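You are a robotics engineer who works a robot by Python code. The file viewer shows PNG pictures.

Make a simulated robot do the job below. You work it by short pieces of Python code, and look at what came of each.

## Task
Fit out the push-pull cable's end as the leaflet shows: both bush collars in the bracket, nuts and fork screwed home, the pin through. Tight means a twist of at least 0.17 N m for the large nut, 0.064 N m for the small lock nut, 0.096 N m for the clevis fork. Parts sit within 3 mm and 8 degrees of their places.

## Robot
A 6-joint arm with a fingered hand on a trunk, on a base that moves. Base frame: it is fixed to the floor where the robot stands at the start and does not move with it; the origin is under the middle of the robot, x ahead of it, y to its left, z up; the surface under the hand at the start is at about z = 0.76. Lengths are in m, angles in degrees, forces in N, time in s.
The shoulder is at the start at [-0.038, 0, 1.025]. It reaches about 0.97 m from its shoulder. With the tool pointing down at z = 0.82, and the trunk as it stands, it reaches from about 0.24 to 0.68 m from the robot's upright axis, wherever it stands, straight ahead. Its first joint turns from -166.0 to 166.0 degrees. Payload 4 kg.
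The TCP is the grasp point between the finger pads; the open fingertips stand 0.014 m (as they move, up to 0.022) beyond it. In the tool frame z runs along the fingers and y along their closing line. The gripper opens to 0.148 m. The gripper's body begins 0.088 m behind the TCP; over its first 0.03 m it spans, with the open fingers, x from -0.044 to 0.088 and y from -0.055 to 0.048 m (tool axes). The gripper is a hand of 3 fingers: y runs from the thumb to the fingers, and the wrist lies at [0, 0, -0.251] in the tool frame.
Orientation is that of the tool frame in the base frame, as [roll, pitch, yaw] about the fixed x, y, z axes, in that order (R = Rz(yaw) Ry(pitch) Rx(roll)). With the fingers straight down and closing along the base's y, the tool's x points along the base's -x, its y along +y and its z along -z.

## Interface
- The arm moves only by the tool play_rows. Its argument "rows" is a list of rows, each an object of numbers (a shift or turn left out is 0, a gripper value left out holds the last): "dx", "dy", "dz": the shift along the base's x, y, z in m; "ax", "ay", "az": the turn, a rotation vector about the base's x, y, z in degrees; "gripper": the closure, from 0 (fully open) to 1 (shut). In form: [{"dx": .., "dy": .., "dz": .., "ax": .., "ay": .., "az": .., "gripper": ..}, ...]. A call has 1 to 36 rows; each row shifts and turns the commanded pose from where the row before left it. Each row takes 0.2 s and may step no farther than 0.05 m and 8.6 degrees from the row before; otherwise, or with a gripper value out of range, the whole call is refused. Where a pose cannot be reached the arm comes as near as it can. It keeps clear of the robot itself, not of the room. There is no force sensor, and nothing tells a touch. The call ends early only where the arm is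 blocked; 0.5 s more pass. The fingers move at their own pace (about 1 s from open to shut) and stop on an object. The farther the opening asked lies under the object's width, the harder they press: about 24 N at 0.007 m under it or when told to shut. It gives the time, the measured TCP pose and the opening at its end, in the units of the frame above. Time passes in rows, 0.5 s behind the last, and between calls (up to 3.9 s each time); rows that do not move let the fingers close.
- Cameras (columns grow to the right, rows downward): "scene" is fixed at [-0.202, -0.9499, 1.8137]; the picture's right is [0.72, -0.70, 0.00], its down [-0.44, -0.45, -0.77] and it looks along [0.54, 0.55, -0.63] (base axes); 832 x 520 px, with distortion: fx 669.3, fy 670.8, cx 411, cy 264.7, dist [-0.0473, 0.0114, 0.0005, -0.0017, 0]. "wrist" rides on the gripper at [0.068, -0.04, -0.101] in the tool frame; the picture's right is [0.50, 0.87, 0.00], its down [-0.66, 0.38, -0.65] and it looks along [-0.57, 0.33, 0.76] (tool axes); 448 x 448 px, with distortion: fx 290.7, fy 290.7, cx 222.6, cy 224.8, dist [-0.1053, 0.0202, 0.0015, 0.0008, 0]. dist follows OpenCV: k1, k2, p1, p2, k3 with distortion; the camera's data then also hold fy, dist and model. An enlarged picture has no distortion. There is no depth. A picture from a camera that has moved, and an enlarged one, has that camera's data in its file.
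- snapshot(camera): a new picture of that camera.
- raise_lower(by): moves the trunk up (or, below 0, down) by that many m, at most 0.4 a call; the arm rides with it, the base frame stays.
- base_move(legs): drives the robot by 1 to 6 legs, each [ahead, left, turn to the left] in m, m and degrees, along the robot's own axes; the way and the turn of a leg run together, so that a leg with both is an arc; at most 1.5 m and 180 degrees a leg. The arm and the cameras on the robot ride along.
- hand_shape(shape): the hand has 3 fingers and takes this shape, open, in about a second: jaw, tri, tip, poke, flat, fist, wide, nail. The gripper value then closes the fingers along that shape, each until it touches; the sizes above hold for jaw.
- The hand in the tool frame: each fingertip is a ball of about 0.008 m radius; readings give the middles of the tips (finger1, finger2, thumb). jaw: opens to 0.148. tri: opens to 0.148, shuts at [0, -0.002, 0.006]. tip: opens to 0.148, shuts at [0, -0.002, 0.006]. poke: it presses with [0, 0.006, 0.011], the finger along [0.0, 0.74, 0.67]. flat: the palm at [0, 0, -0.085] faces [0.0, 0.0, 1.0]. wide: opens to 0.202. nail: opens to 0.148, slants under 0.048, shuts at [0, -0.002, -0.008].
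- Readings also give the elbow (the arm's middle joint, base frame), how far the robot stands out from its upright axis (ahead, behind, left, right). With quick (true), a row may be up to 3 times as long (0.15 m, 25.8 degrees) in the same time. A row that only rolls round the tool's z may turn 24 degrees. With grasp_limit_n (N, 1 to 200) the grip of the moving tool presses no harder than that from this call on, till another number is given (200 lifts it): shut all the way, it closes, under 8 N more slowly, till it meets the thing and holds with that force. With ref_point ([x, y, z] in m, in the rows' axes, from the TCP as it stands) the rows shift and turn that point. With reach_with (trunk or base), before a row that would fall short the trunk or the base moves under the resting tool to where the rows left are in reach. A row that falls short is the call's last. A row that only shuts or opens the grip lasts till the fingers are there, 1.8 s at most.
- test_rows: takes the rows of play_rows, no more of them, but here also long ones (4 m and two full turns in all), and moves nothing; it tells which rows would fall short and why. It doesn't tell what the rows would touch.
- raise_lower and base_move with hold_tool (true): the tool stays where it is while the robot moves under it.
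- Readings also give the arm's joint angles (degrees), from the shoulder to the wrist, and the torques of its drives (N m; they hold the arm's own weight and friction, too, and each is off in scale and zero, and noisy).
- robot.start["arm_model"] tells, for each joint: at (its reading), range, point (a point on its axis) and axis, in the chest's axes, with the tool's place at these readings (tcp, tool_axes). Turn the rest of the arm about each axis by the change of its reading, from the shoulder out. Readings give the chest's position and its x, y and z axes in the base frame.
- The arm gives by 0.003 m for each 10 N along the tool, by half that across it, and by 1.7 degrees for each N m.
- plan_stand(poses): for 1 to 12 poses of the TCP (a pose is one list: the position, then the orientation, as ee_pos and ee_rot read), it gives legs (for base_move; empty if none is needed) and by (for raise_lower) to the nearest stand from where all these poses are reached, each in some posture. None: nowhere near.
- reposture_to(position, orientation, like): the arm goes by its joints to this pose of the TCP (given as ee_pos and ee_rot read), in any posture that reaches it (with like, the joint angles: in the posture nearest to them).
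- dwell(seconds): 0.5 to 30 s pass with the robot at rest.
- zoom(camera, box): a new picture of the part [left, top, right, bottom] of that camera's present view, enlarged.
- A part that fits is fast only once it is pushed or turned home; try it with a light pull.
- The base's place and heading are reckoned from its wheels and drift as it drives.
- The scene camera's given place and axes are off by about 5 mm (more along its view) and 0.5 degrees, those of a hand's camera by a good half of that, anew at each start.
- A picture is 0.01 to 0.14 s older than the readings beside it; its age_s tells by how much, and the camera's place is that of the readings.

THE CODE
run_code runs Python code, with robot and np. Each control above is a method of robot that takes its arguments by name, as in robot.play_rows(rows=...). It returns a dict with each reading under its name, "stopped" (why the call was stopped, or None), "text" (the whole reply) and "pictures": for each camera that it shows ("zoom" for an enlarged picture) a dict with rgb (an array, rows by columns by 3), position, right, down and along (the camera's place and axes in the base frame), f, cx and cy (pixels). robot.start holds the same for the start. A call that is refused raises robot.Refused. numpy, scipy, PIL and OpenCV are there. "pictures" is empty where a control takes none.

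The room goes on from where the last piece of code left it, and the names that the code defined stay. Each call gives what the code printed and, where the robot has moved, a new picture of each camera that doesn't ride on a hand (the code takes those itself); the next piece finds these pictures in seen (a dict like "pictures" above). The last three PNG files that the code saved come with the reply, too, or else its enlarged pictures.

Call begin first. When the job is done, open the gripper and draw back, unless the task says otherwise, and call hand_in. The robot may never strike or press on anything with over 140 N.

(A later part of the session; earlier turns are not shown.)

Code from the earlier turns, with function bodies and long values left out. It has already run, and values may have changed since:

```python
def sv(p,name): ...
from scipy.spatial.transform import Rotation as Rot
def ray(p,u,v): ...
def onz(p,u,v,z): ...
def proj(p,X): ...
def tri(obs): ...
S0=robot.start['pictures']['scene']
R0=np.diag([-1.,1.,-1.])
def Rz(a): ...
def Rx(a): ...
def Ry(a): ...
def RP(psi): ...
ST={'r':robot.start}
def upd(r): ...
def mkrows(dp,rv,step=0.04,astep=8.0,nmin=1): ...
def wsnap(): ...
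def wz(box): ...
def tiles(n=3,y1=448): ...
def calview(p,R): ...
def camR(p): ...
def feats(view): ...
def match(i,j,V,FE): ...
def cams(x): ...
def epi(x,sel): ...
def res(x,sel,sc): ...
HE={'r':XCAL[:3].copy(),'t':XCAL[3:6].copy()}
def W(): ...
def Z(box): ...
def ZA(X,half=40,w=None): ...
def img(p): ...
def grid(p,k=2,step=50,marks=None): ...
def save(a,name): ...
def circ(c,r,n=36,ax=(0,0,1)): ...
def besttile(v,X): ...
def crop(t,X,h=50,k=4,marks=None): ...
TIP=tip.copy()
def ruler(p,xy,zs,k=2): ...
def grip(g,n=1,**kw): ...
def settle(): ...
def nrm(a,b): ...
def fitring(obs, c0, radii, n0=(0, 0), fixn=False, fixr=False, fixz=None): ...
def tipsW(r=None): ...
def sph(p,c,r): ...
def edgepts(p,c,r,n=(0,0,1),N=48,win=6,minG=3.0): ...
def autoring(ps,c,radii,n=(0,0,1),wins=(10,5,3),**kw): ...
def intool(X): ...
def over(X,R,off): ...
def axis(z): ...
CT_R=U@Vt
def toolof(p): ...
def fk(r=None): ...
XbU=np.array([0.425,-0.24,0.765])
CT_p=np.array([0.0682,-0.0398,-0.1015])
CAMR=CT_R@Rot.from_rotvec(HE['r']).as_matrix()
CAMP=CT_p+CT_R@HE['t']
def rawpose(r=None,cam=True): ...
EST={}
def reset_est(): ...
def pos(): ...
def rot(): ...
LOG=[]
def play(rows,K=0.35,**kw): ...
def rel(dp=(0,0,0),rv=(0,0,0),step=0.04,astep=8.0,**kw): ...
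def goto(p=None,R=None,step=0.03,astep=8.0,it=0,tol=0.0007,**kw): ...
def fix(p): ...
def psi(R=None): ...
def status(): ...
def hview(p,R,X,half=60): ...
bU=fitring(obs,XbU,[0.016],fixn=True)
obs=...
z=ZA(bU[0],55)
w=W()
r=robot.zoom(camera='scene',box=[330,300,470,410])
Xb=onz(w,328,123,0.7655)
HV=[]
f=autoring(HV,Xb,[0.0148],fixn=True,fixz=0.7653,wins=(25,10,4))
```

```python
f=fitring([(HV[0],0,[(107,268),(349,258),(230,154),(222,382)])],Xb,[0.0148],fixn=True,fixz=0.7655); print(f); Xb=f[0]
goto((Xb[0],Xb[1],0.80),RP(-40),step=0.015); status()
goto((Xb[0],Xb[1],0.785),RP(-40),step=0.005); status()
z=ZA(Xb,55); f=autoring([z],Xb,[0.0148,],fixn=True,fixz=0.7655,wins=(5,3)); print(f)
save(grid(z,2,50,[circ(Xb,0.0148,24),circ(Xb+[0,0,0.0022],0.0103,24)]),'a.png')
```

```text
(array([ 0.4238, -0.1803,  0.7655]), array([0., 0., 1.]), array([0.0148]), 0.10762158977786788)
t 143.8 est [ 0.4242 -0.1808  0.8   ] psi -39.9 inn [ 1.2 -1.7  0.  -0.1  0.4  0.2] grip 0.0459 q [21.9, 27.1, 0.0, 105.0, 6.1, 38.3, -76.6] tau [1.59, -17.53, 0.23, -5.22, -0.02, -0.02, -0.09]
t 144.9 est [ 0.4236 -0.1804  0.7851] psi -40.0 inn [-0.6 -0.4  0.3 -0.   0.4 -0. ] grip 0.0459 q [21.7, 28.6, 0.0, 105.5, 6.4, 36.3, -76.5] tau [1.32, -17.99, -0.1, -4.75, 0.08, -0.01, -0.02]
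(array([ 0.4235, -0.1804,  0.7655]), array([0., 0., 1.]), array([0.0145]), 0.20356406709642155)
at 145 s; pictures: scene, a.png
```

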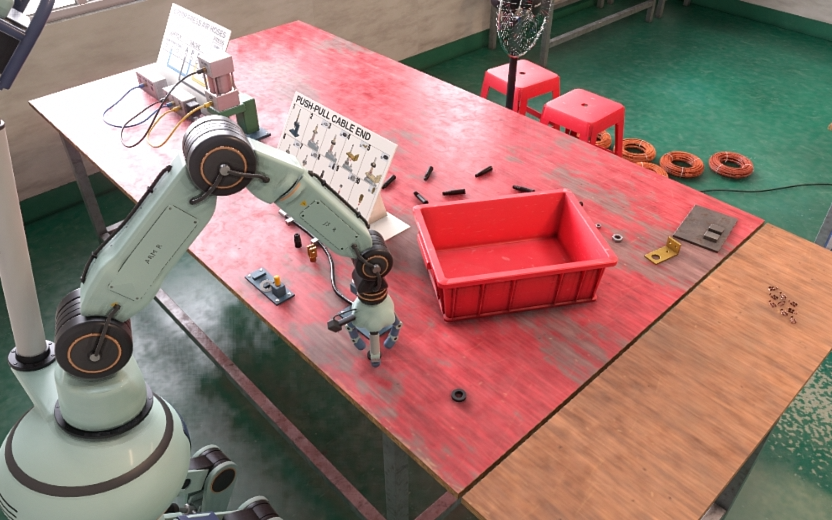

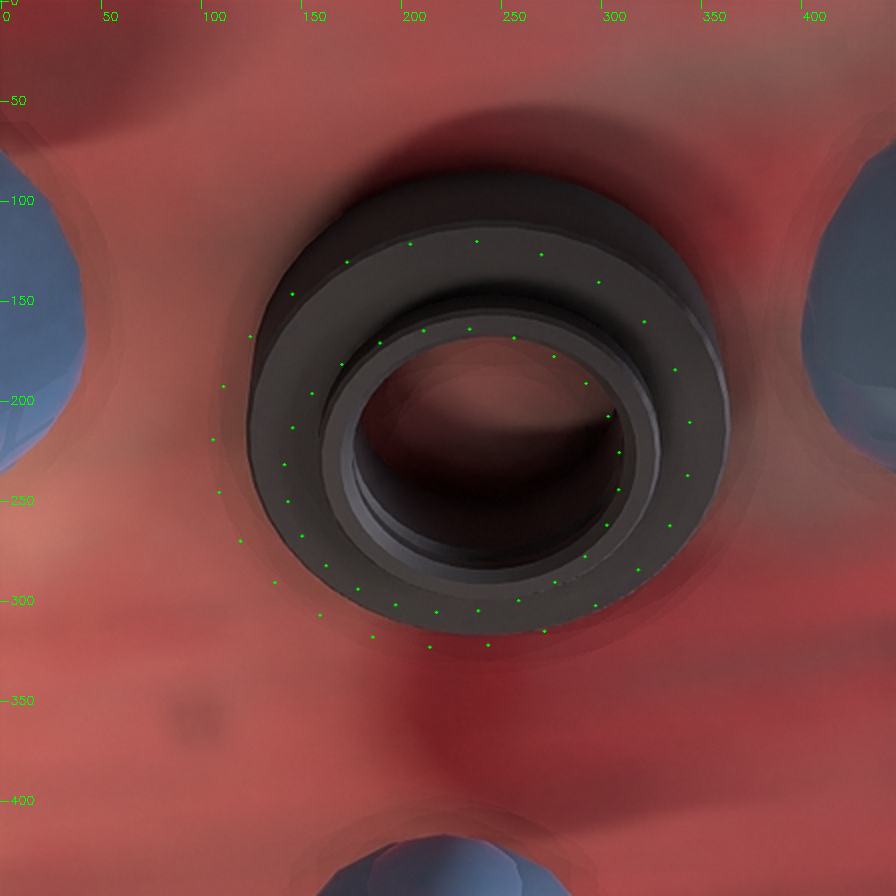

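```python
CMD={'p':EST['p'].copy(),'R':EST['R'].copy()}
def remeas(): EST['p'],EST['R']=rawpose()
def resync(): remeas(); CMD['p']=EST['p'].copy(); CMD['R']=EST['R'].copy()
def play(rows,**kw):
    for i in range(0,len(rows),36):
        part=rows[i:i+36]; r=upd(robot.play_rows(rows=part,**kw))
        if r.get('stopped'): print(r['text']); resync(); return r
        ref=np.array(kw['ref_point']) if 'ref_point' in kw else np.zeros(3)
        for w_ in part:
            d=np.array([w_.get(k,0.) for k in ('dx','dy','dz')]); Q=Rot.from_rotvec([w_.get(k,0.) for k in ('ax','ay','az')],degrees=True).as_matrix()
            CMD['p']=CMD['p']+ref+d-Q@ref; ref=Q@ref; CMD['R']=Q@CMD['R']
    remeas(); EST['inn']=np.r_[(EST['p']-CMD['p'])*1000,Rot.from_matrix(EST['R']@CMD['R'].T).as_rotvec(degrees=True)]; LOG.append(EST['inn'])
    return r
def goto(p=None,R=None,step=0.03,astep=8.0,ease=True,**kw):
    p=CMD['p'] if p is None else np.array(p,float); R=CMD['R'] if R is None else R
    dp=p-CMD['p']; rv=Rot.from_matrix(R@CMD['R'].T).as_rotvec(degrees=True)
    rows=mkrows(dp,rv,step,astep)
    if ease and (np.linalg.norm(dp)/len(rows)>0.006 or np.linalg.norm(rv)/len(rows)>3):
        l=rows.pop(); rows+=[{k:v*f for k,v in l.items()} for f in (0.55,0.3,0.15)]
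    return play(rows+[dict(dx=0.0)],**kw)
def rel(dp=(0,0,0),rv=(0,0,0),**kw):
    return goto(CMD['p']+np.array(dp,float),Rot.from_rotvec(rv,degrees=True).as_matrix()@CMD['R'],**kw)
def grip(g,n=1,**kw):
    return play([dict(gripper=float(g))]+[dict(dx=0.0)]*(n-1),**kw)
def status():
    r=ST['r']; print('t',r['time'],'cmd',CMD['p'],'psi %.1f'%psi(CMD['R']),'err',np.round(EST.get('inn',np.zeros(6)),1),'grip',r['grip_width'],'q7',r['joint angles'][6],'tau',r['joint torques'])
f=fitring([(z,0,[(126,215),(363,212),(243,113),(243,317)])],Xb,[0.0148],fixn=True,fixz=0.7655); print(f); Xb=f[0]
goto((Xb[0],Xb[1],0.781),RP(-40),step=0.002); status()
for zz in (0.778,0.777,0.776,0.775,0.774,0.773):
    t0=ST['r']['joint torques']
    goto((Xb[0],Xb[1],zz),RP(-40),step=0.002); status()
    t=ST['r']['joint torques']
    if t[1]>-16.8 and t[3]>-4.1: break
z=ZA(Xb,55); save(grid(z,2,50,[circ(Xb,0.0148,24)]),'a.png')
```

```text
(array([ 0.4232, -0.1778,  0.7655]), array([0., 0., 1.]), array([0.0147]), 0.04311783998403629)
t 145.8 cmd [ 0.4232 -0.1778  0.781 ] psi -40.0 err [-0.6 -1.   0.6 -0.1  0.2 -0. ] grip 0.0459 q7 -76.4 tau [1.35, -17.5, 0.05, -4.81, 0.05, 0.04, -0.02]
t 146.6 cmd [ 0.4232 -0.1778  0.778 ] psi -40.0 err [-0.2 -1.3 -0.3 -0.1 -0.1  0. ] grip 0.0459 q7 -76.9 tau [1.01, -17.09, 0.06, -4.79, 0.07, 0.01, -0.06]
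t 147.1 cmd [ 0.4232 -0.1778  0.777 ] psi -40.0 err [-0.6 -1.8 -0.3 -0.1 -0.1 -0. ] grip 0.0459 q7 -77.0 tau [1.39, -18.16, 0.04, -5.11, 0.08, 0.05, -0.06]
t 147.7 cmd [ 0.4232 -0.1778  0.776 ] psi -40.0 err [-0.  -1.6 -0.8 -0.1 -0.1 -0. ] grip 0.0459 q7 -76.9 tau [1.19, -16.89, -0.4, -4.93, 0.03, 0.08, 0.03]
t 148.3 cmd [ 0.4232 -0.1778  0.775 ] psi -40.0 err [-0.  -1.5  0.2 -0.  -0.1  0. ] grip 0.0477 q7 -77.0 tau [1.45, -16.87, 0.04, -4.04, 0.15, -0.01, -0.11]
t 148.8 cmd [ 0.4232 -0.1778  0.774 ] psi -40.0 err [-0.  -1.3  1.   0.  -0.2  0. ] grip 0.0489 q7 -77.1 tau [1.59, -15.86, 0.04, -4.11, 0.09, -0.15, -0.04]
t 149.7 cmd [ 0.4232 -0.1778  0.773 ] psi -40.0 err [-0.6 -0.9  1.5 -0.1 -0.2  0. ] grip 0.0472 q7 -77.0 tau [0.3, -13.7, -0.27, -3.2, 0.18, 0.13, -0.03]
at 150 s; pictures: scene, a.png
```

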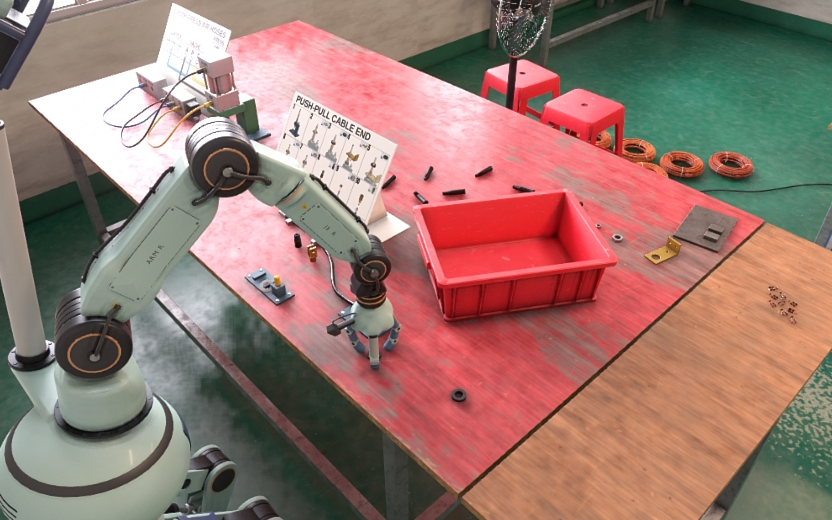

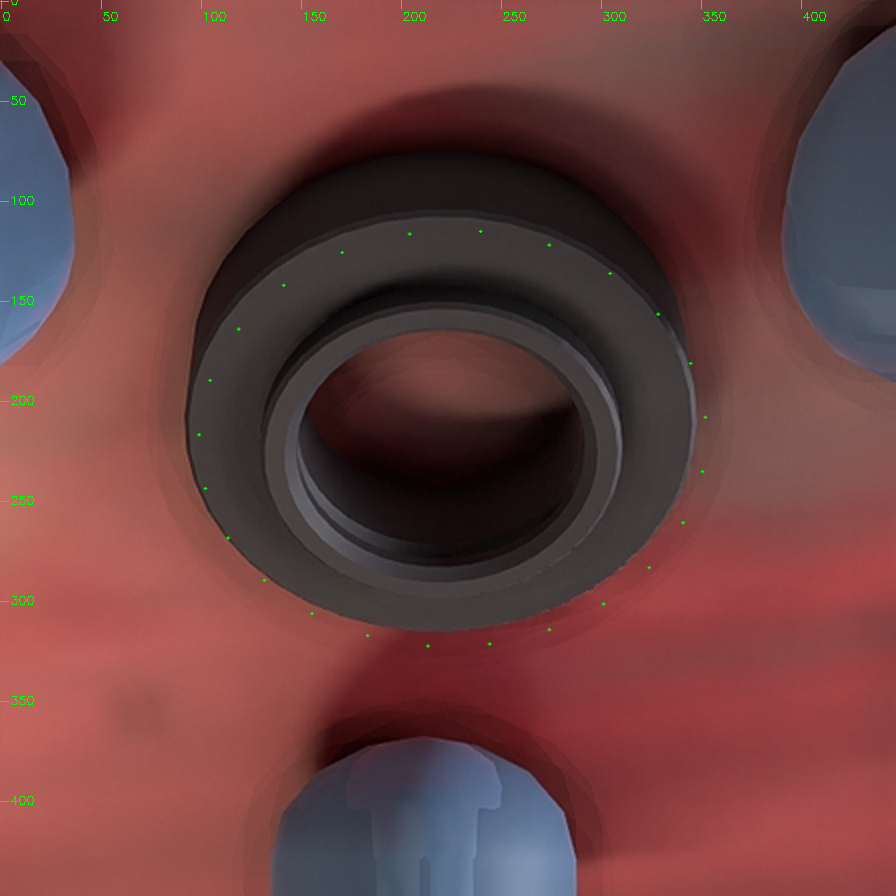

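```python
goto((Xb[0],Xb[1],0.7752),step=0.002); status()
r=grip(1.0,4,grasp_limit_n=6); status(); print(r['fingertips'])
z1=ZA(Xb,55)
rel((0,0,0.012),step=0.003); rel((0,0,0.03),step=0.01); status(); print(ST['r']['fingertips'])
def ZH(half=55,off=(0,0,0.008)): return ZA(pos()+rot()@np.array(off),half)
z=ZH(); save(np.hstack([grid(z1,2,50),grid(z,2,50)]),'a.png')
```

```text
t 150.8 cmd [ 0.4232 -0.1778  0.7752] psi -40.0 err [-0.7  0.1  0.8 -0.  -0.1 -0. ] grip 0.047 q7 -76.9 tau [1.35, -16.68, 0.05, -4.52, 0.17, 0.21, -0.12]
t 152.3 cmd [ 0.4232 -0.1778  0.7752] psi -40.0 err [-0.7 -0.   0.8 -0.1 -0.1 -0. ] grip 0.0247 q7 -76.8 tau [1.19, -17.18, -0.03, -4.27, -0.02, 0.04, -0.05]
[[0.0166, 0.0089, 0.0057], [-0.0169, 0.0098, 0.0065], [0.0, -0.0205, 0.0057]]
t 154.7 cmd [ 0.4232 -0.1778  0.8172] psi -40.0 err [-0.1 -1.3  0.8 -0.2 -0.2  0. ] grip 0.0215 q7 -76.3 tau [1.49, -16.77, -0.17, -5.54, 0.07, 0.1, -0.11]
[[0.0141, 0.0066, 0.0054], [-0.0138, 0.0066, 0.0051], [-0.0006, -0.0156, 0.004]]
at 155 s; pictures: scene, a.png
```

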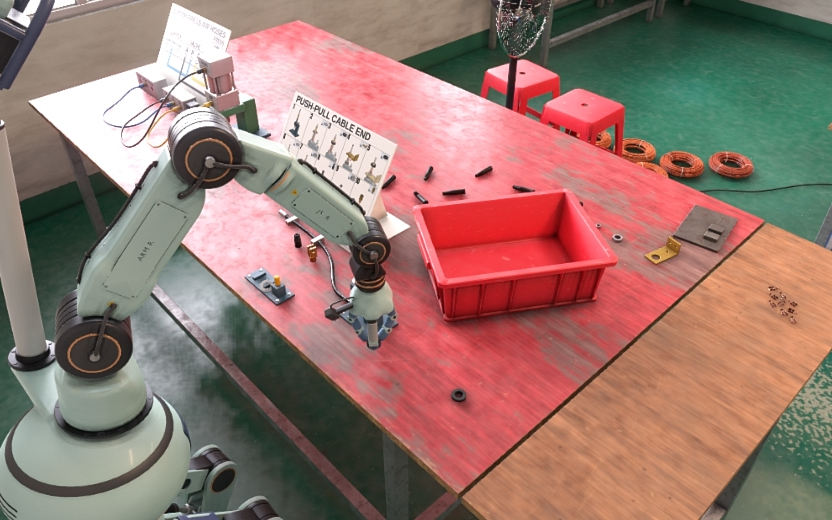

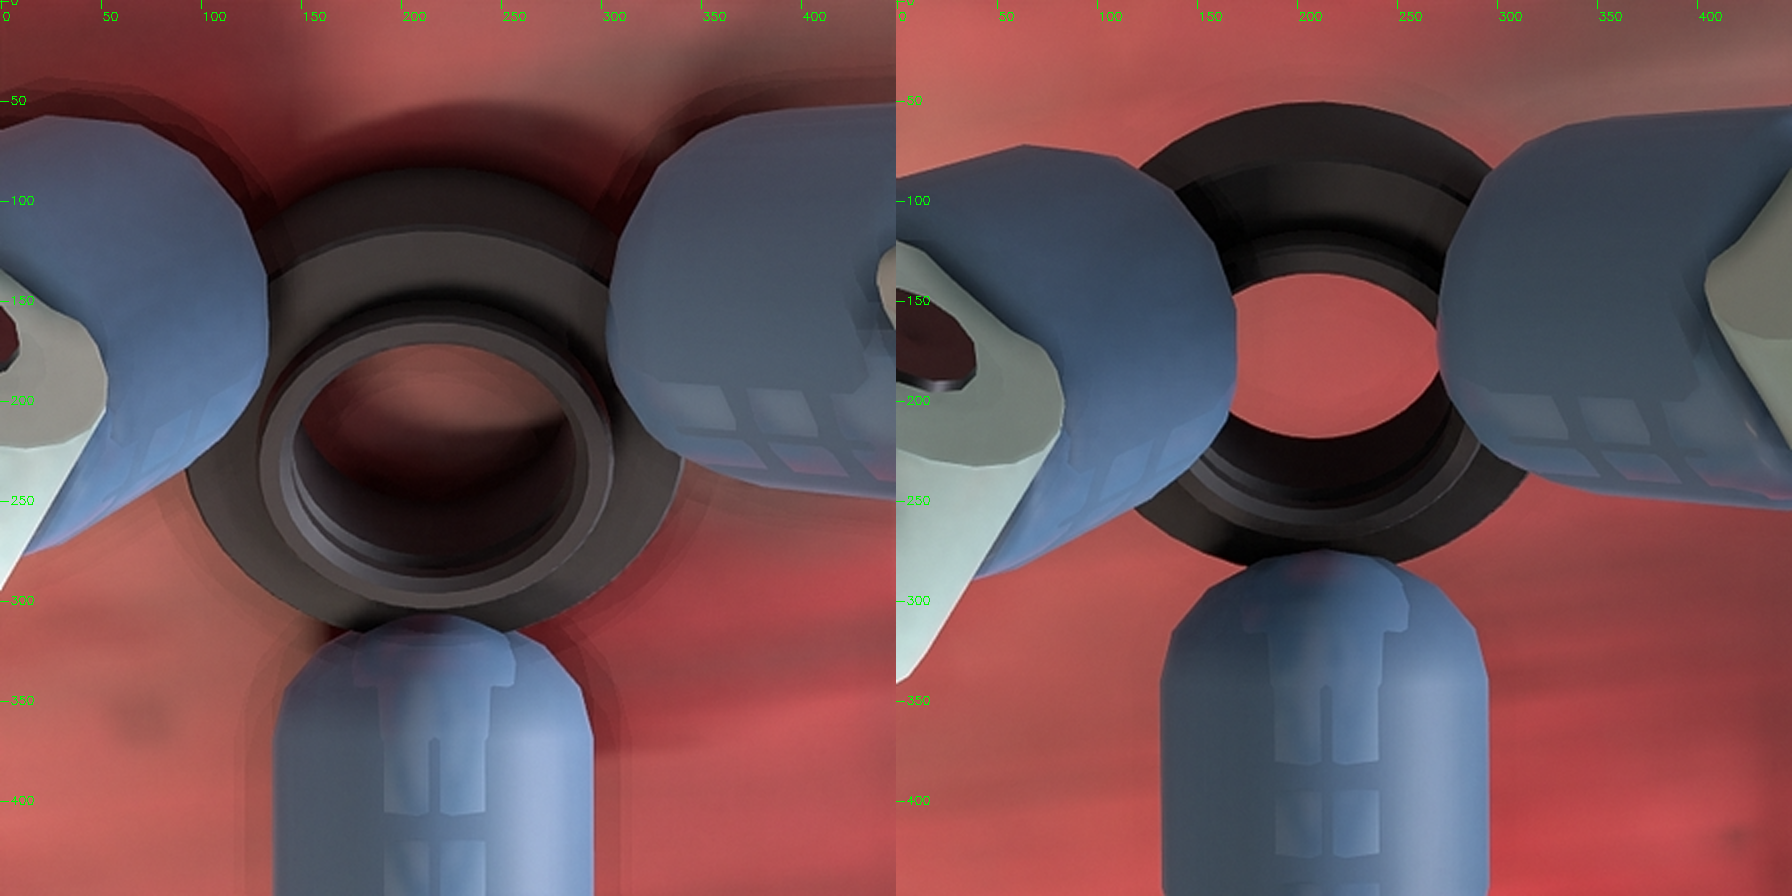

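```python
goto((Xb[0],Xb[1],0.783),step=0.006); status()
goto((Xb[0],Xb[1],0.780),step=0.002); status()
z1=ZH()
grip(0.7,3); rel((0,0,0.05),step=0.012)
upd(robot.hand_shape(shape='nail')); grip(0.72,4); status(); print(ST['r']['fingertips'])
goto((Xb[0],Xb[1],0.785),step=0.01); status()
z=ZA(Xb,55); save(np.hstack([grid(z1,2,50),grid(z,2,50,[circ(Xb,0.0148,24)])]),'a.png')
r=robot.zoom(camera='scene',box=[330,310,420,380]); sv(r['pictures']['zoom'],'b.png')
```

```text
t 156.3 cmd [ 0.4232 -0.1778  0.783 ] psi -40.0 err [-1.3 -0.7  0.4 -0.  -0.1 -0. ] grip 0.0215 q7 -76.8 tau [0.95, -17.1, -0.11, -5.25, 0.07, 0.01, 0.04]
t 157.0 cmd [ 0.4232 -0.1778  0.78  ] psi -40.0 err [-0.4 -1.   0.4 -0.  -0.1  0. ] grip 0.0215 q7 -76.8 tau [1.53, -17.14, 0.38, -5.05, 0.08, 0.08, -0.1]
t 164.1 cmd [ 0.4232 -0.1778  0.83  ] psi -40.0 err [-0.5 -0.5  0.4 -0.1 -0.1 -0. ] grip 0.042 q7 -76.0 tau [1.17, -17.04, 0.17, -5.65, 0.07, 0.06, -0.06]
[[0.0249, 0.0141, -0.0089], [-0.0248, 0.0138, -0.008], [0.0006, -0.0291, -0.0074]]
t 165.8 cmd [ 0.4232 -0.1778  0.785 ] psi -40.0 err [-0.3  0.4 -0.8 -0.1 -0.1 -0. ] grip 0.042 q7 -76.6 tau [1.38, -17.3, -0.16, -4.81, 0.14, 0.0, -0.08]
at 166 s; pictures: scene, a.png, b.png
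```

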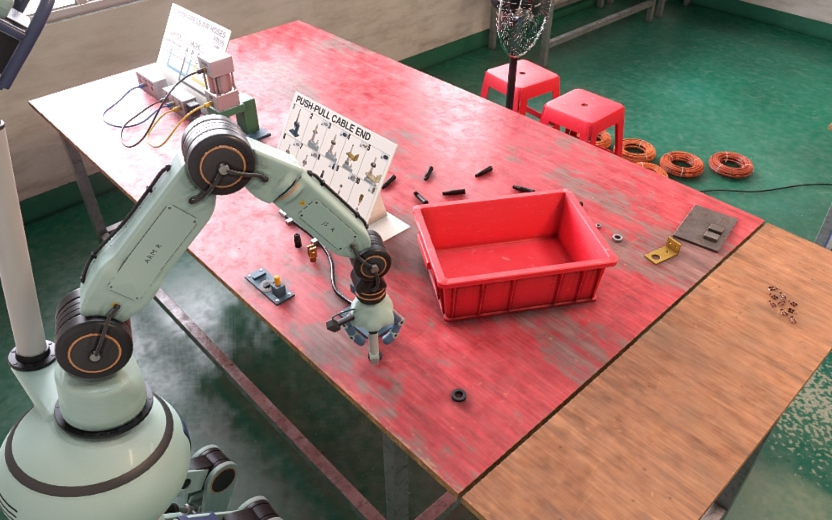

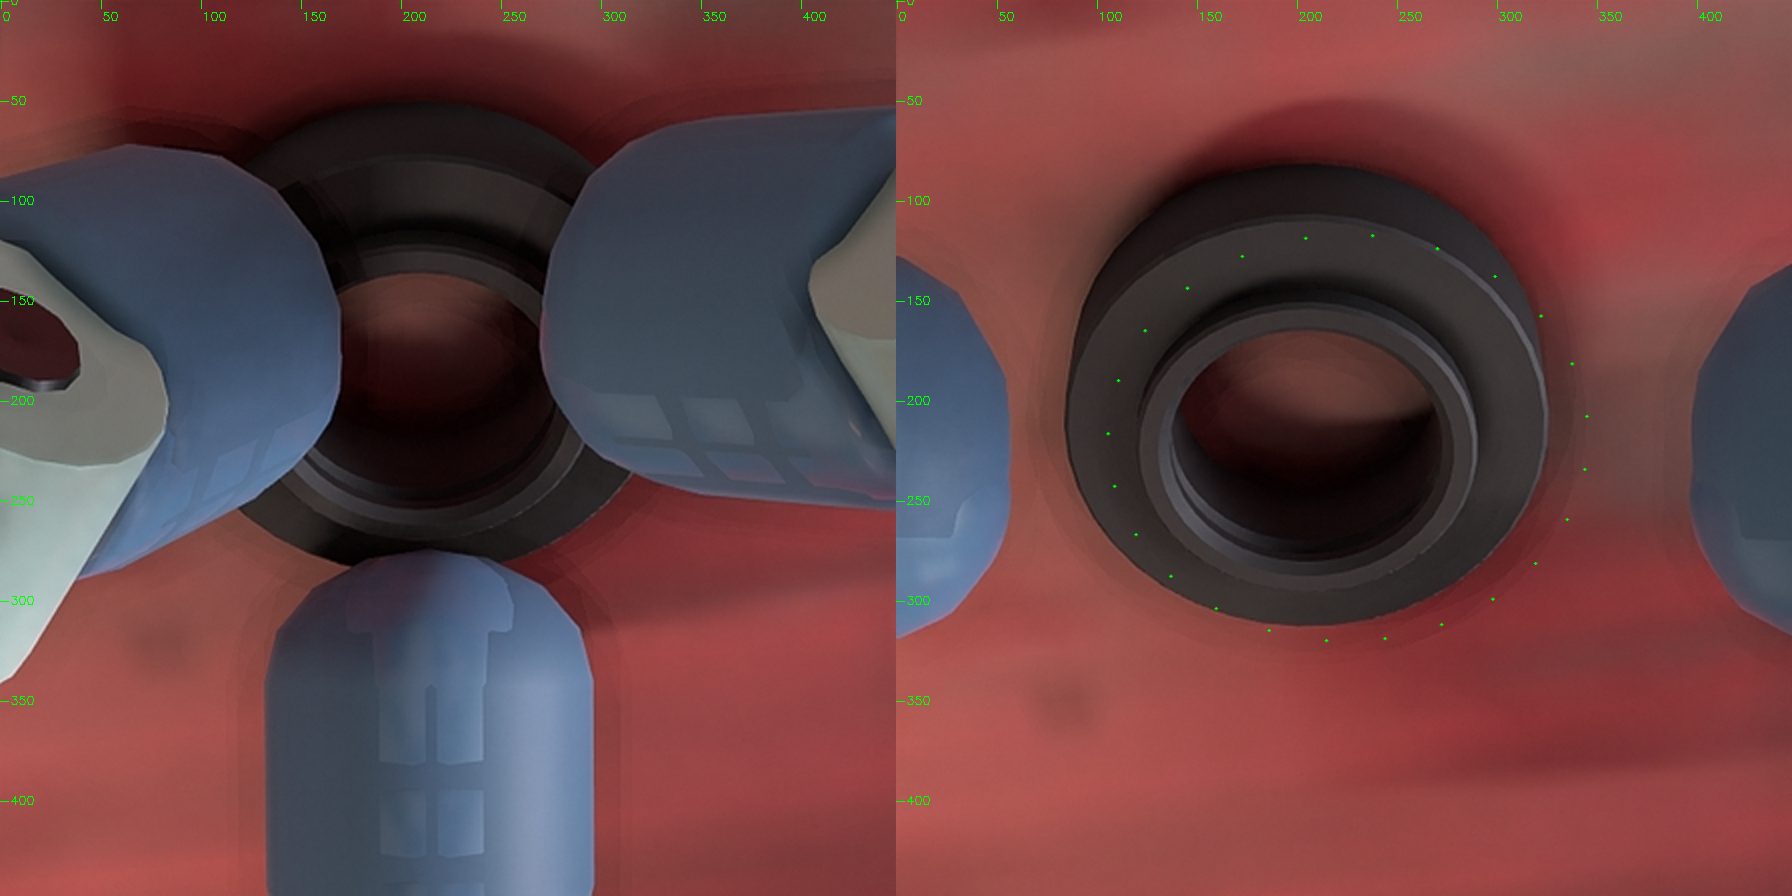

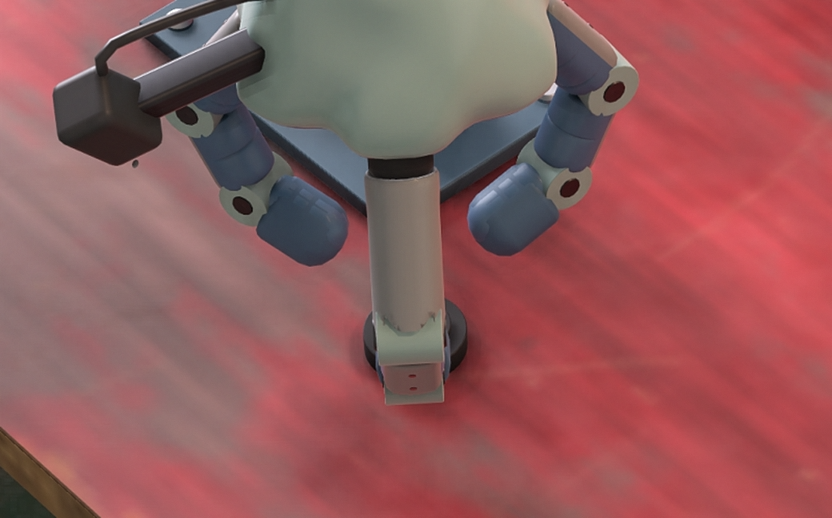

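```python
f=fitring([(z,0,[(87,210),(324,207),(206,110),(206,312)])],Xb,[0.0148],fixn=True,fixz=0.7655); print(f); Xb=f[0]
def tau(n=3):
    T=[ST['r']['joint torques']]
    for i in range(n-1): T.append(upd(robot.play_rows(rows=[dict(dx=0.0)]))['joint torques'])
    return np.mean(T,0)
def jac(r=None):
    r=ST['r'] if r is None else r
    J=np.zeros((6,7)); p0,R0_=fk(r)
    for k in (0,1,3,4,5,6):
        q=dict(r); a=list(r['joint angles']); a[k]+=0.01; q['joint angles']=a; p1,R1=fk(q)
        J[:3,k]=(p1-p0)/np.radians(0.01); D=R1@np.linalg.inv(R0_); J[3:,k]=np.array([D[2,1]-D[1,2],D[0,2]-D[2,0],D[1,0]-D[0,1]])/2/np.radians(0.01)
    return J
def force(t,t0):
    # force on the tool from outside, from the change of the drive torques
    J=jac()[:3]; wt=1/np.array([.25,.4,9,.25,.06,.07,.04]); return np.linalg.lstsq(J.T*wt[:,None],-(t-t0)*wt,rcond=None)[0]
def feel(zmin,dz=0.001,fmax=3.0,d=None,n=2,quiet=False):
    t0=tau(3); 
    while CMD['p'][2]>zmin+1e-6:
        rel((0,0,-min(dz,CMD['p'][2]-zmin)),step=0.003); F=force(tau(n),t0)
        if not quiet: print('  z %.4f'%CMD['p'][2],'err',np.round(EST['inn'][:3],1),'F',np.round(F,1),'grip',ST['r']['grip_width'])
        if F[2]>fmax: return True
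    return False
goto((Xb[0],Xb[1],0.768),step=0.004); status()
feel(0.757)
z=ZA(Xb,55); save(grid(z,2,50,[circ(Xb,0.0148,24)]),'a.png')
```

```text
(array([ 0.4217, -0.18  ,  0.7655]), array([0., 0., 1.]), array([0.0146]), 0.0058771435314752506)
t 167.1 cmd [ 0.4217 -0.18    0.768 ] psi -40.0 err [-0.3 -0.3 -0.5 -0.1 -0.1 -0. ] grip 0.042 q7 -77.3 tau [1.93, -18.16, -0.4, -4.7, 0.11, 0.04, -0.15]
  z 0.7670 err [-0.2 -0.6  0.6] F [-0.2 -0.3 -0. ] grip 0.042
  z 0.7660 err [-0.6 -0.4  0.2] F [-0.  -0.  -0.1] grip 0.042
  z 0.7650 err [-0.5 -0.4  1.5] F [ 0.1 -0.   0. ] grip 0.042
  z 0.7640 err [0.3 0.7 0.4] F [ 0.  -0.2  0.5] grip 0.042
  z 0.7630 err [-0.4  0.7  0. ] F [-0.1 -0.1  0.6] grip 0.042
  z 0.7620 err [-0.3  0.1  0.7] F [ 0.3  0.2 -0.2] grip 0.042
  z 0.7610 err [ 0.3 -0.1  0.1] F [-0.1 -0.2 -0.2] grip 0.042
  z 0.7600 err [ 0.1 -0.4  0.1] F [-0.2 -0.2 -0.1] grip 0.042
  z 0.7590 err [ 0.1 -1.3  0.5] F [-0.  -0.2  2.3] grip 0.0414
  z 0.7580 err [ 0.  -1.1  1.7] F [-0.5 -0.2  4.5] grip 0.0414
at 177 s; pictures: scene, a.png
```

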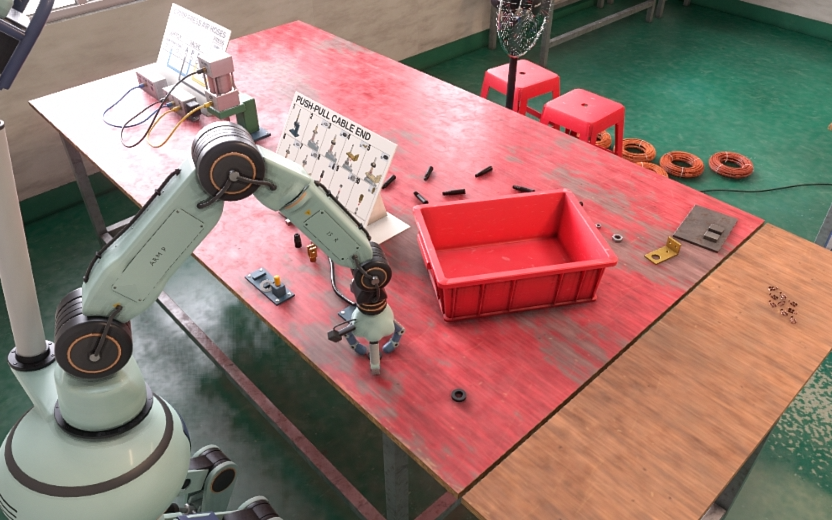

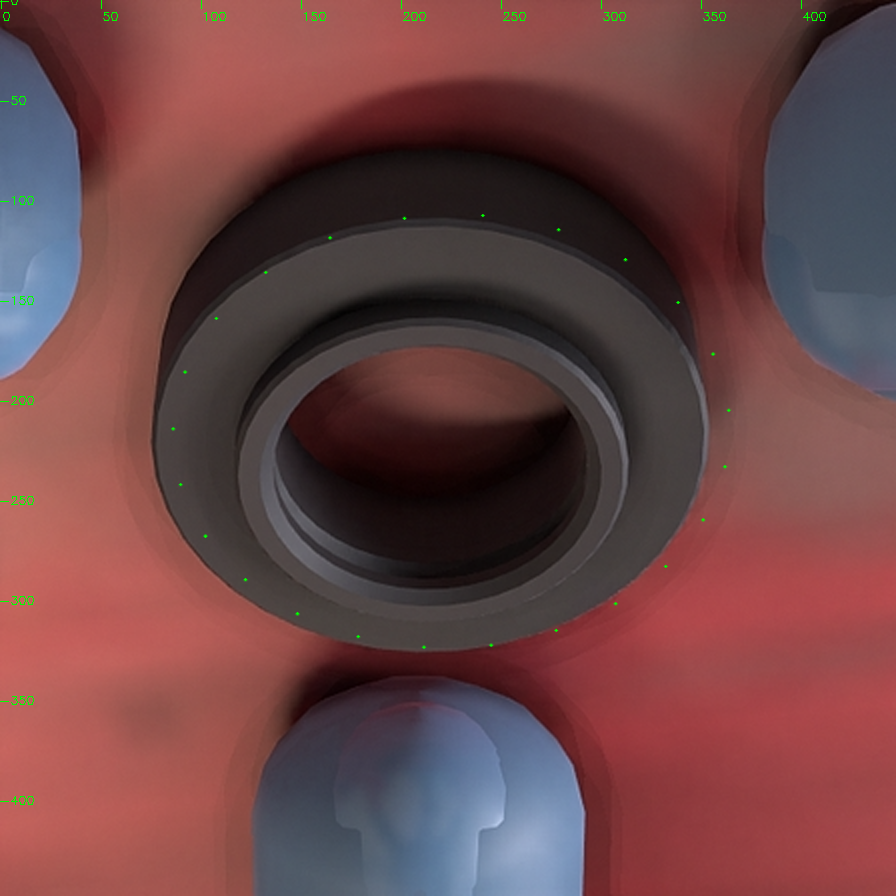

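```python
rel((0,0,0.001))
r=grip(1.0,4,grasp_limit_n=5); status(); print(r['fingertips'])
z1=ZH(55,(0,0,-0.005))
rel((0,0,0.016),step=0.004); rel((0,0,0.03),step=0.008); status(); print(ST['r']['fingertips'])
z=ZH(55,(0,0,-0.005)); save(np.hstack([grid(z1,2,50),grid(z,2,50)]),'a.png')
```

```text
t 178.3 cmd [ 0.4217 -0.18    0.759 ] psi -40.0 err [-0.  -0.7 -0.1 -0.1 -0.1 -0. ] grip 0.0281 q7 -77.5 tau [1.49, -16.82, -0.02, -4.49, 0.0, 0.08, -0.01]
[[0.0182, 0.0098, -0.0089], [-0.0177, 0.0101, -0.0077], [0.0001, -0.0217, -0.0095]]
t 181.0 cmd [ 0.4217 -0.18    0.805 ] psi -40.0 err [ 0.1 -0.9  0.7 -0.1 -0.1 -0.1] grip 0.0262 q7 -76.8 tau [1.73, -17.17, 0.01, -5.26, 0.07, 0.12, -0.07]
[[0.0174, 0.0096, -0.0077], [-0.0179, 0.0103, -0.0074], [0.0001, -0.0217, -0.0095]]
at 181 s; pictures: scene, a.png
```

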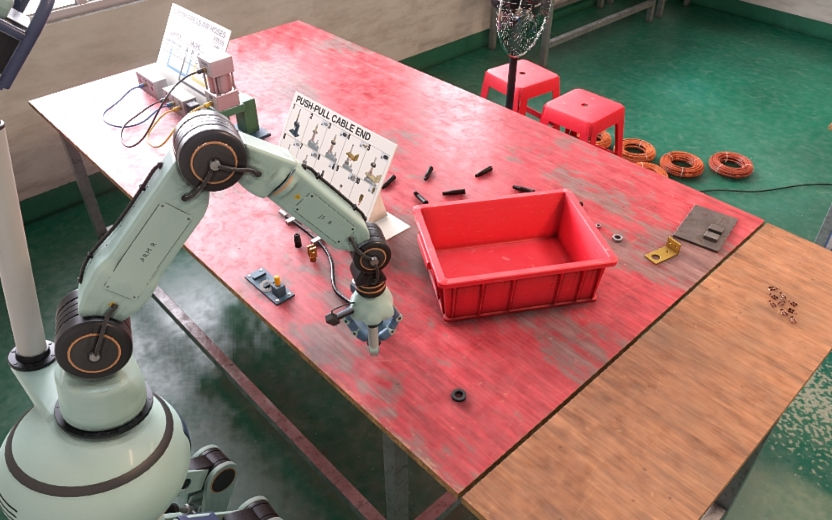

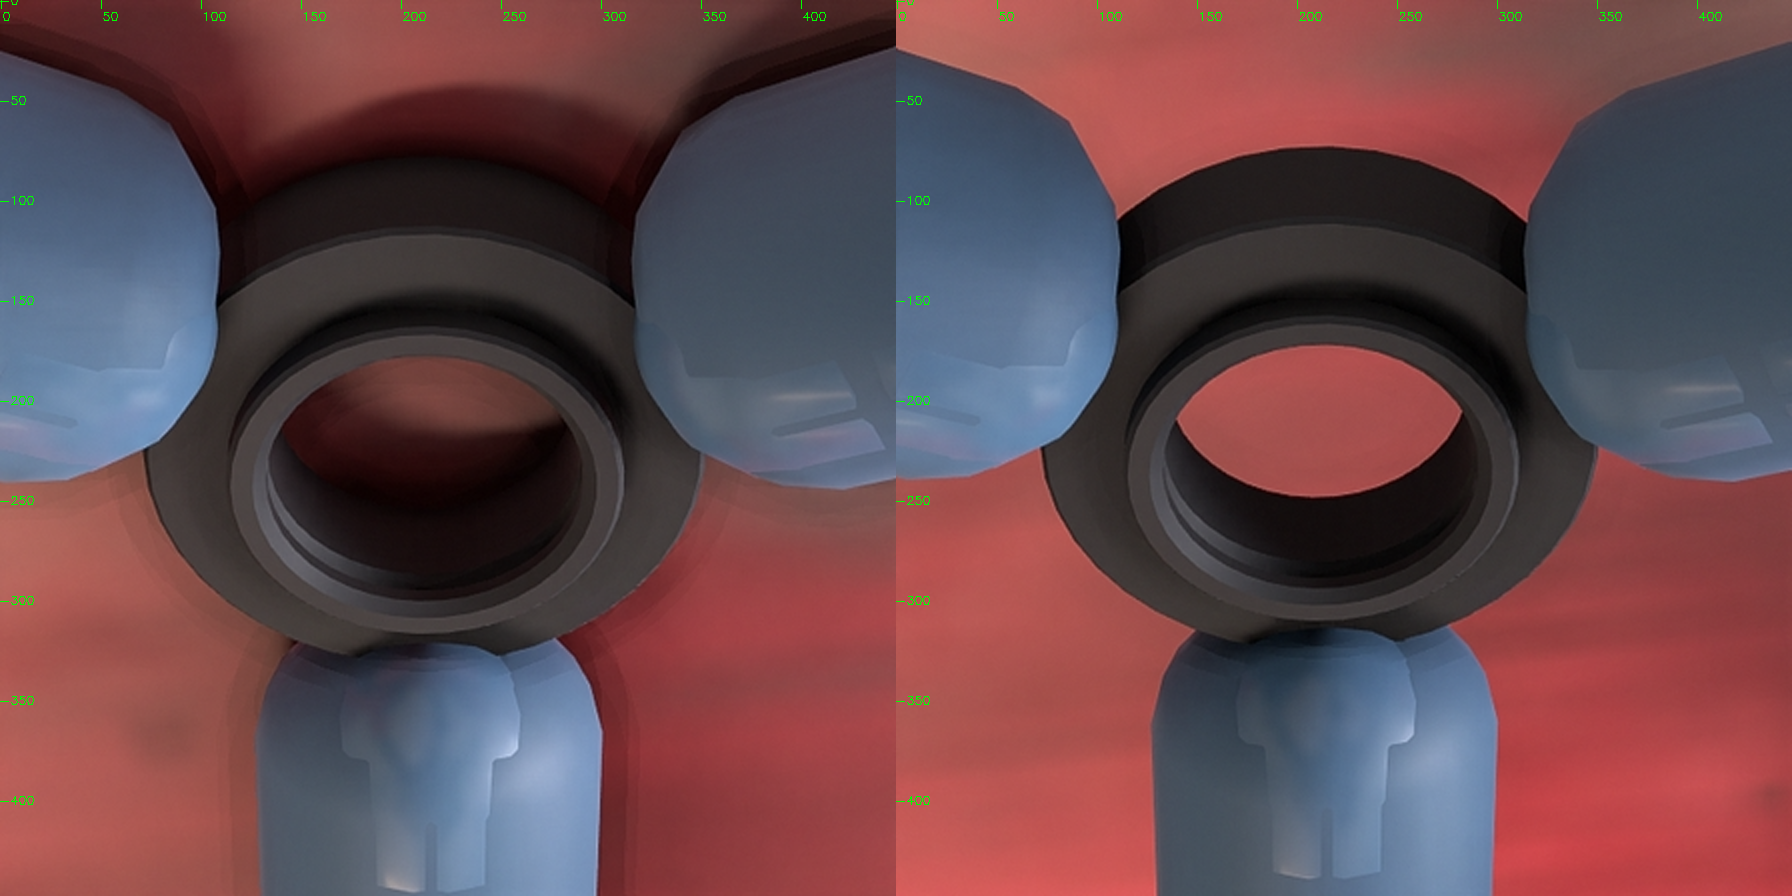

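```python
f=fitring([(z,0,[(116,238),(310,233),(214,162),(213,309)]),(z,1,[(126,238),(298,233),(214,172),(213,302)])],pos()+[0,0,0.008],[0.0103,0.009],fixn=True,fixz=pos()[2]+0.0082); print(f,intool(f[0]))
held=intool(f[0])
goto((0.41,-0.18,1.02),step=0.025); R=RP(-60)
goto(over(axis(1.015),R,held),R,step=0.02); status()
goto(over(axis(1.000),R,held),R,step=0.005); status()
z1=ZH(55,(0,0,0.0))
goto(over(axis(0.96),R,held),R,step=0.006); status()
goto(over(axis(0.916),R,held),R,step=0.006); status()
z=ZH(60,(0,0,0.0)); sv(W(),'b.png')
save(np.hstack([grid(z1,2,50,[circ(TIP,0.00275,12)]),grid(z,2,50,[circ(pos()+rot()@held,0.009,24),circ(axis(0.895),0.0068,24),circ(axis(0.866),0.0155,36)])]),'a.png')
```

```text
(array([ 0.4211, -0.1819,  0.8139]), array([0., 0., 1.]), array([0.0101, 0.0089]), 0.10723339202978271) [-0.0001 -0.0013 -0.0082]
t 186.1 cmd [ 0.4882 -0.0629  1.0068] psi -60.0 err [ 0.8 -0.4 -0.4 -0.2 -0.1  0.3] grip 0.0266 q7 -38.2 tau [0.12, -16.69, 0.02, -6.97, 0.06, 0.03, 0.0]
t 187.1 cmd [ 0.4882 -0.0629  0.9918] psi -60.0 err [ 0.6 -0.7  0.4 -0.3 -0.1 -0.1] grip 0.0266 q7 -37.8 tau [0.67, -16.65, -0.02, -7.08, 0.03, 0.17, -0.05]
t 188.8 cmd [ 0.4882 -0.0629  0.9518] psi -60.0 err [-0.4 -1.1 -0.6 -0.2 -0.1 -0.1] grip 0.0269 q7 -37.9 tau [0.73, -17.37, 0.17, -6.43, 0.06, -0.02, -0.03]
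t 190.7 cmd [ 0.4882 -0.0629  0.9078] psi -60.0 err [ 0.8 -2.2 -0.9 -0.2 -0.1 -0.1] grip 0.0267 q7 -38.0 tau [0.93, -17.73, -0.22, -6.02, 0.12, -0.01, -0.05]
at 191 s; pictures: scene, b.png, a.png
```

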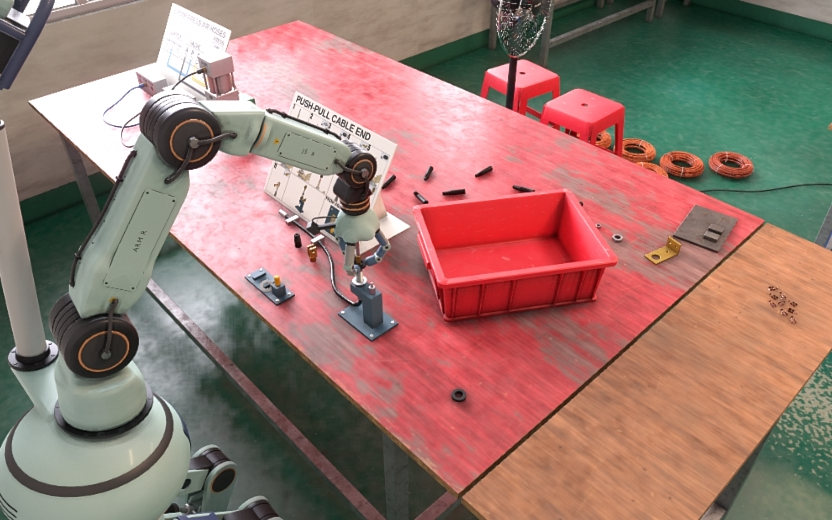

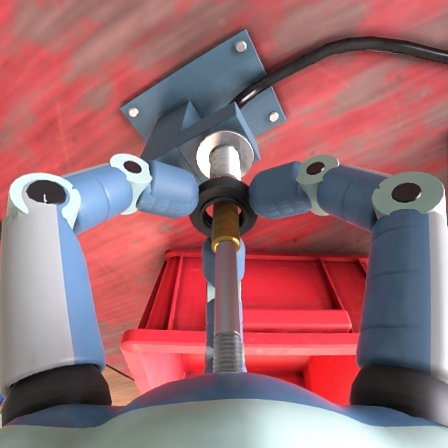

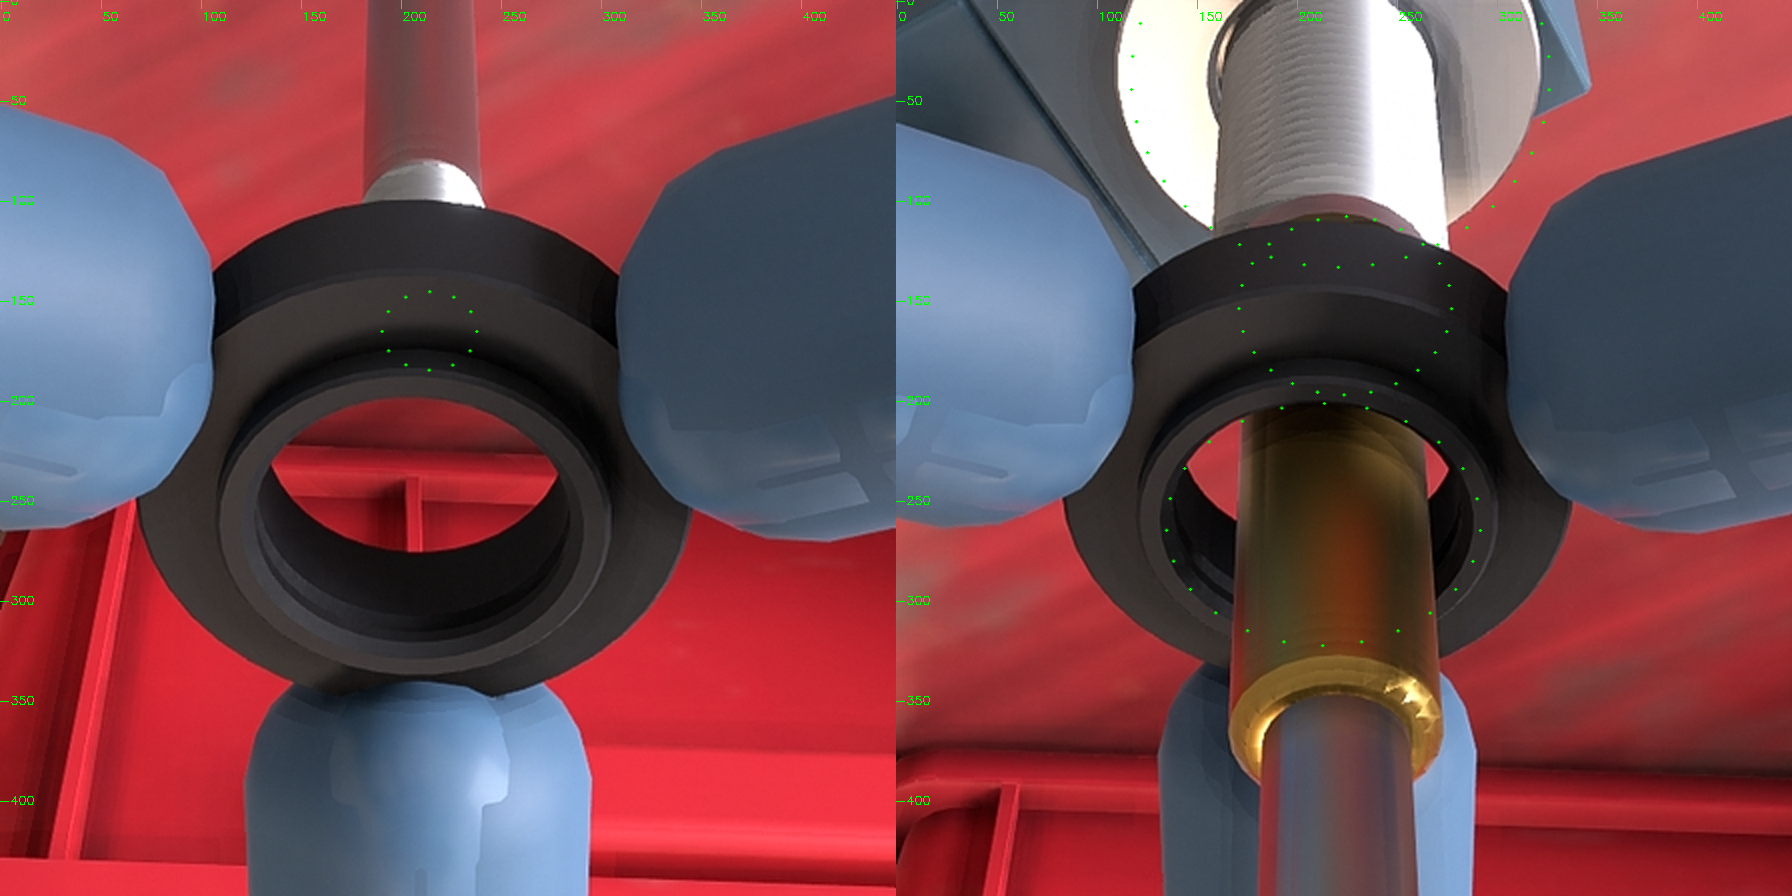

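```python
def hdirs():
    r=(rot()@CAMR)[:,0].copy(); r[2]=0; r/=np.linalg.norm(r); return r,np.array([r[1],-r[0],0])
rt,al=hdirs(); print(rt,al)
rel(0.0008*rt-0.0012*al+[0,0,-0.005],step=0.002); status()
feel(0.893,fmax=2.5)
z=ZH(60,(0,0,0.0))
save(grid(z,2,50,[circ(pos()+rot()@held,0.009,24),circ(axis(0.895),0.0068,24),circ(axis(0.866),0.0155,36)]),'a.png')
```

```text
[0.4988 0.8667 0.    ] [ 0.8667 -0.4988  0.    ]
t 191.7 cmd [ 0.4876 -0.0616  0.9028] psi -60.0 err [ 0.3 -0.3 -1.9 -0.2 -0.1 -0.1] grip 0.0267 q7 -37.7 tau [0.87, -16.74, 0.37, -6.35, 0.11, 0.08, -0.09]
  z 0.9018 err [ 0.  -0.6 -2. ] F [ 0.1 -0.  -0.1] grip 0.0267
  z 0.9008 err [-0.  -0.6 -0.9] F [-0.  -0.1  0.4] grip 0.0262
  z 0.8998 err [ 0.8 -0.6 -0.5] F [-0.2 -0.1  0.3] grip 0.0262
  z 0.8988 err [-0.8 -1.2 -0.9] F [-0.1  0.1  0.2] grip 0.0269
  z 0.8978 err [ 0.2 -1.6 -0.3] F [-0.1  0.1  0.1] grip 0.0269
  z 0.8968 err [ 0.2 -0.6 -1.2] F [-0.1  0.1  0.1] grip 0.0264
  z 0.8958 err [-0.2 -0.6 -0.6] F [0.2 0.  0.7] grip 0.0264
  z 0.8948 err [ 0.6 -0.9 -0.1] F [-0.6  0.7  1.8] grip 0.0264
  z 0.8938 err [ 0.2 -0.6  0.6] F [ 0.6 -0.5  3.4] grip 0.0261
at 200 s; pictures: scene, a.png
```

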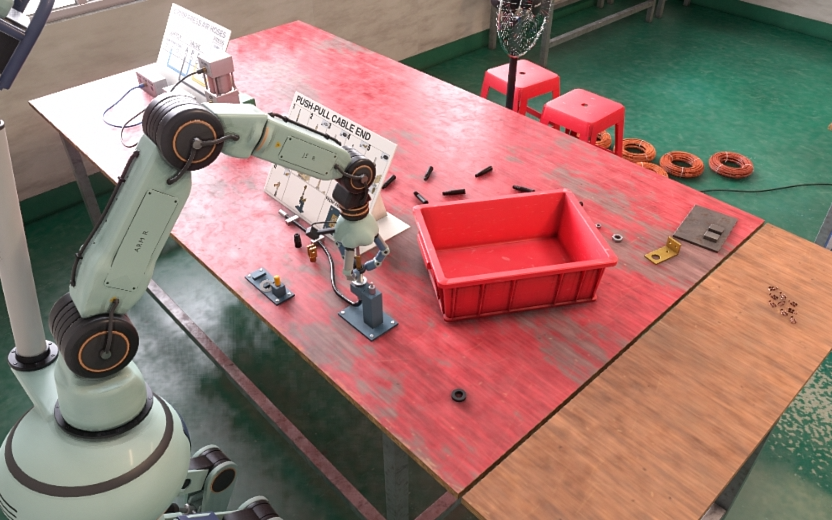

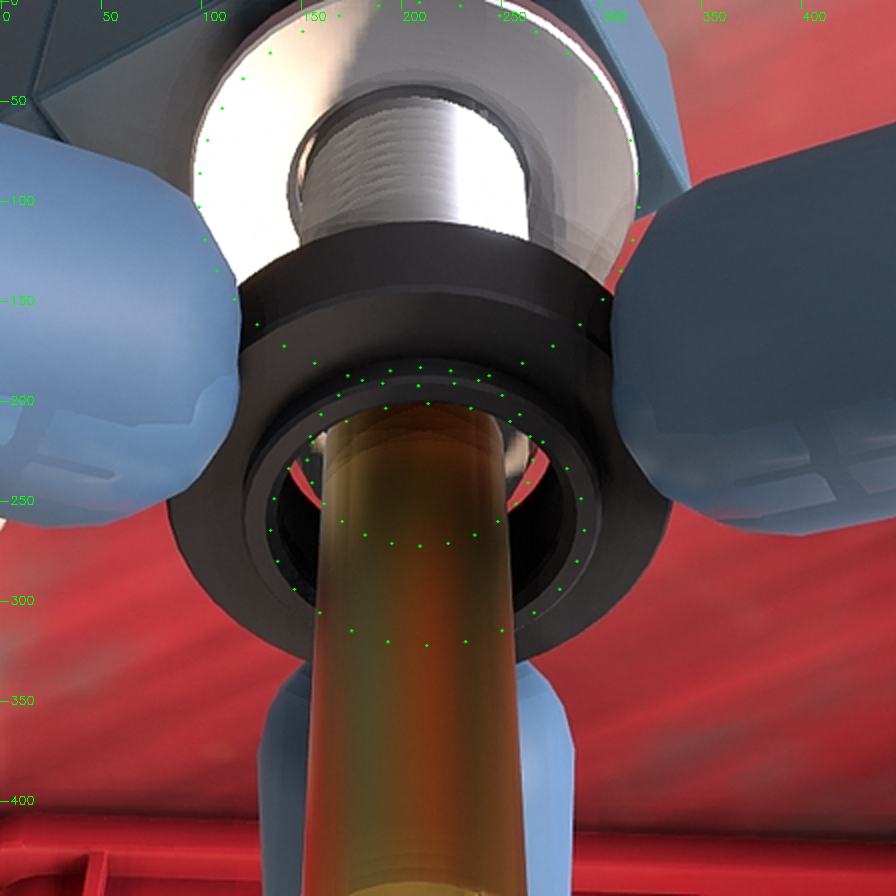

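```python
rel((0,0,0.0015),step=0.002)
grip(0.72,4); status()
z=ZA(axis(0.88),60)
save(grid(z,2,50),'a.png')
```

```text
t 201.6 cmd [ 0.4876 -0.0616  0.8953] psi -60.0 err [ 0.1 -0.5 -0.8 -0.2 -0.1 -0.1] grip 0.0413 q7 -37.8 tau [0.81, -16.17, -0.32, -5.66, 0.08, 0.16, -0.04]
at 202 s; pictures: scene, a.png
```

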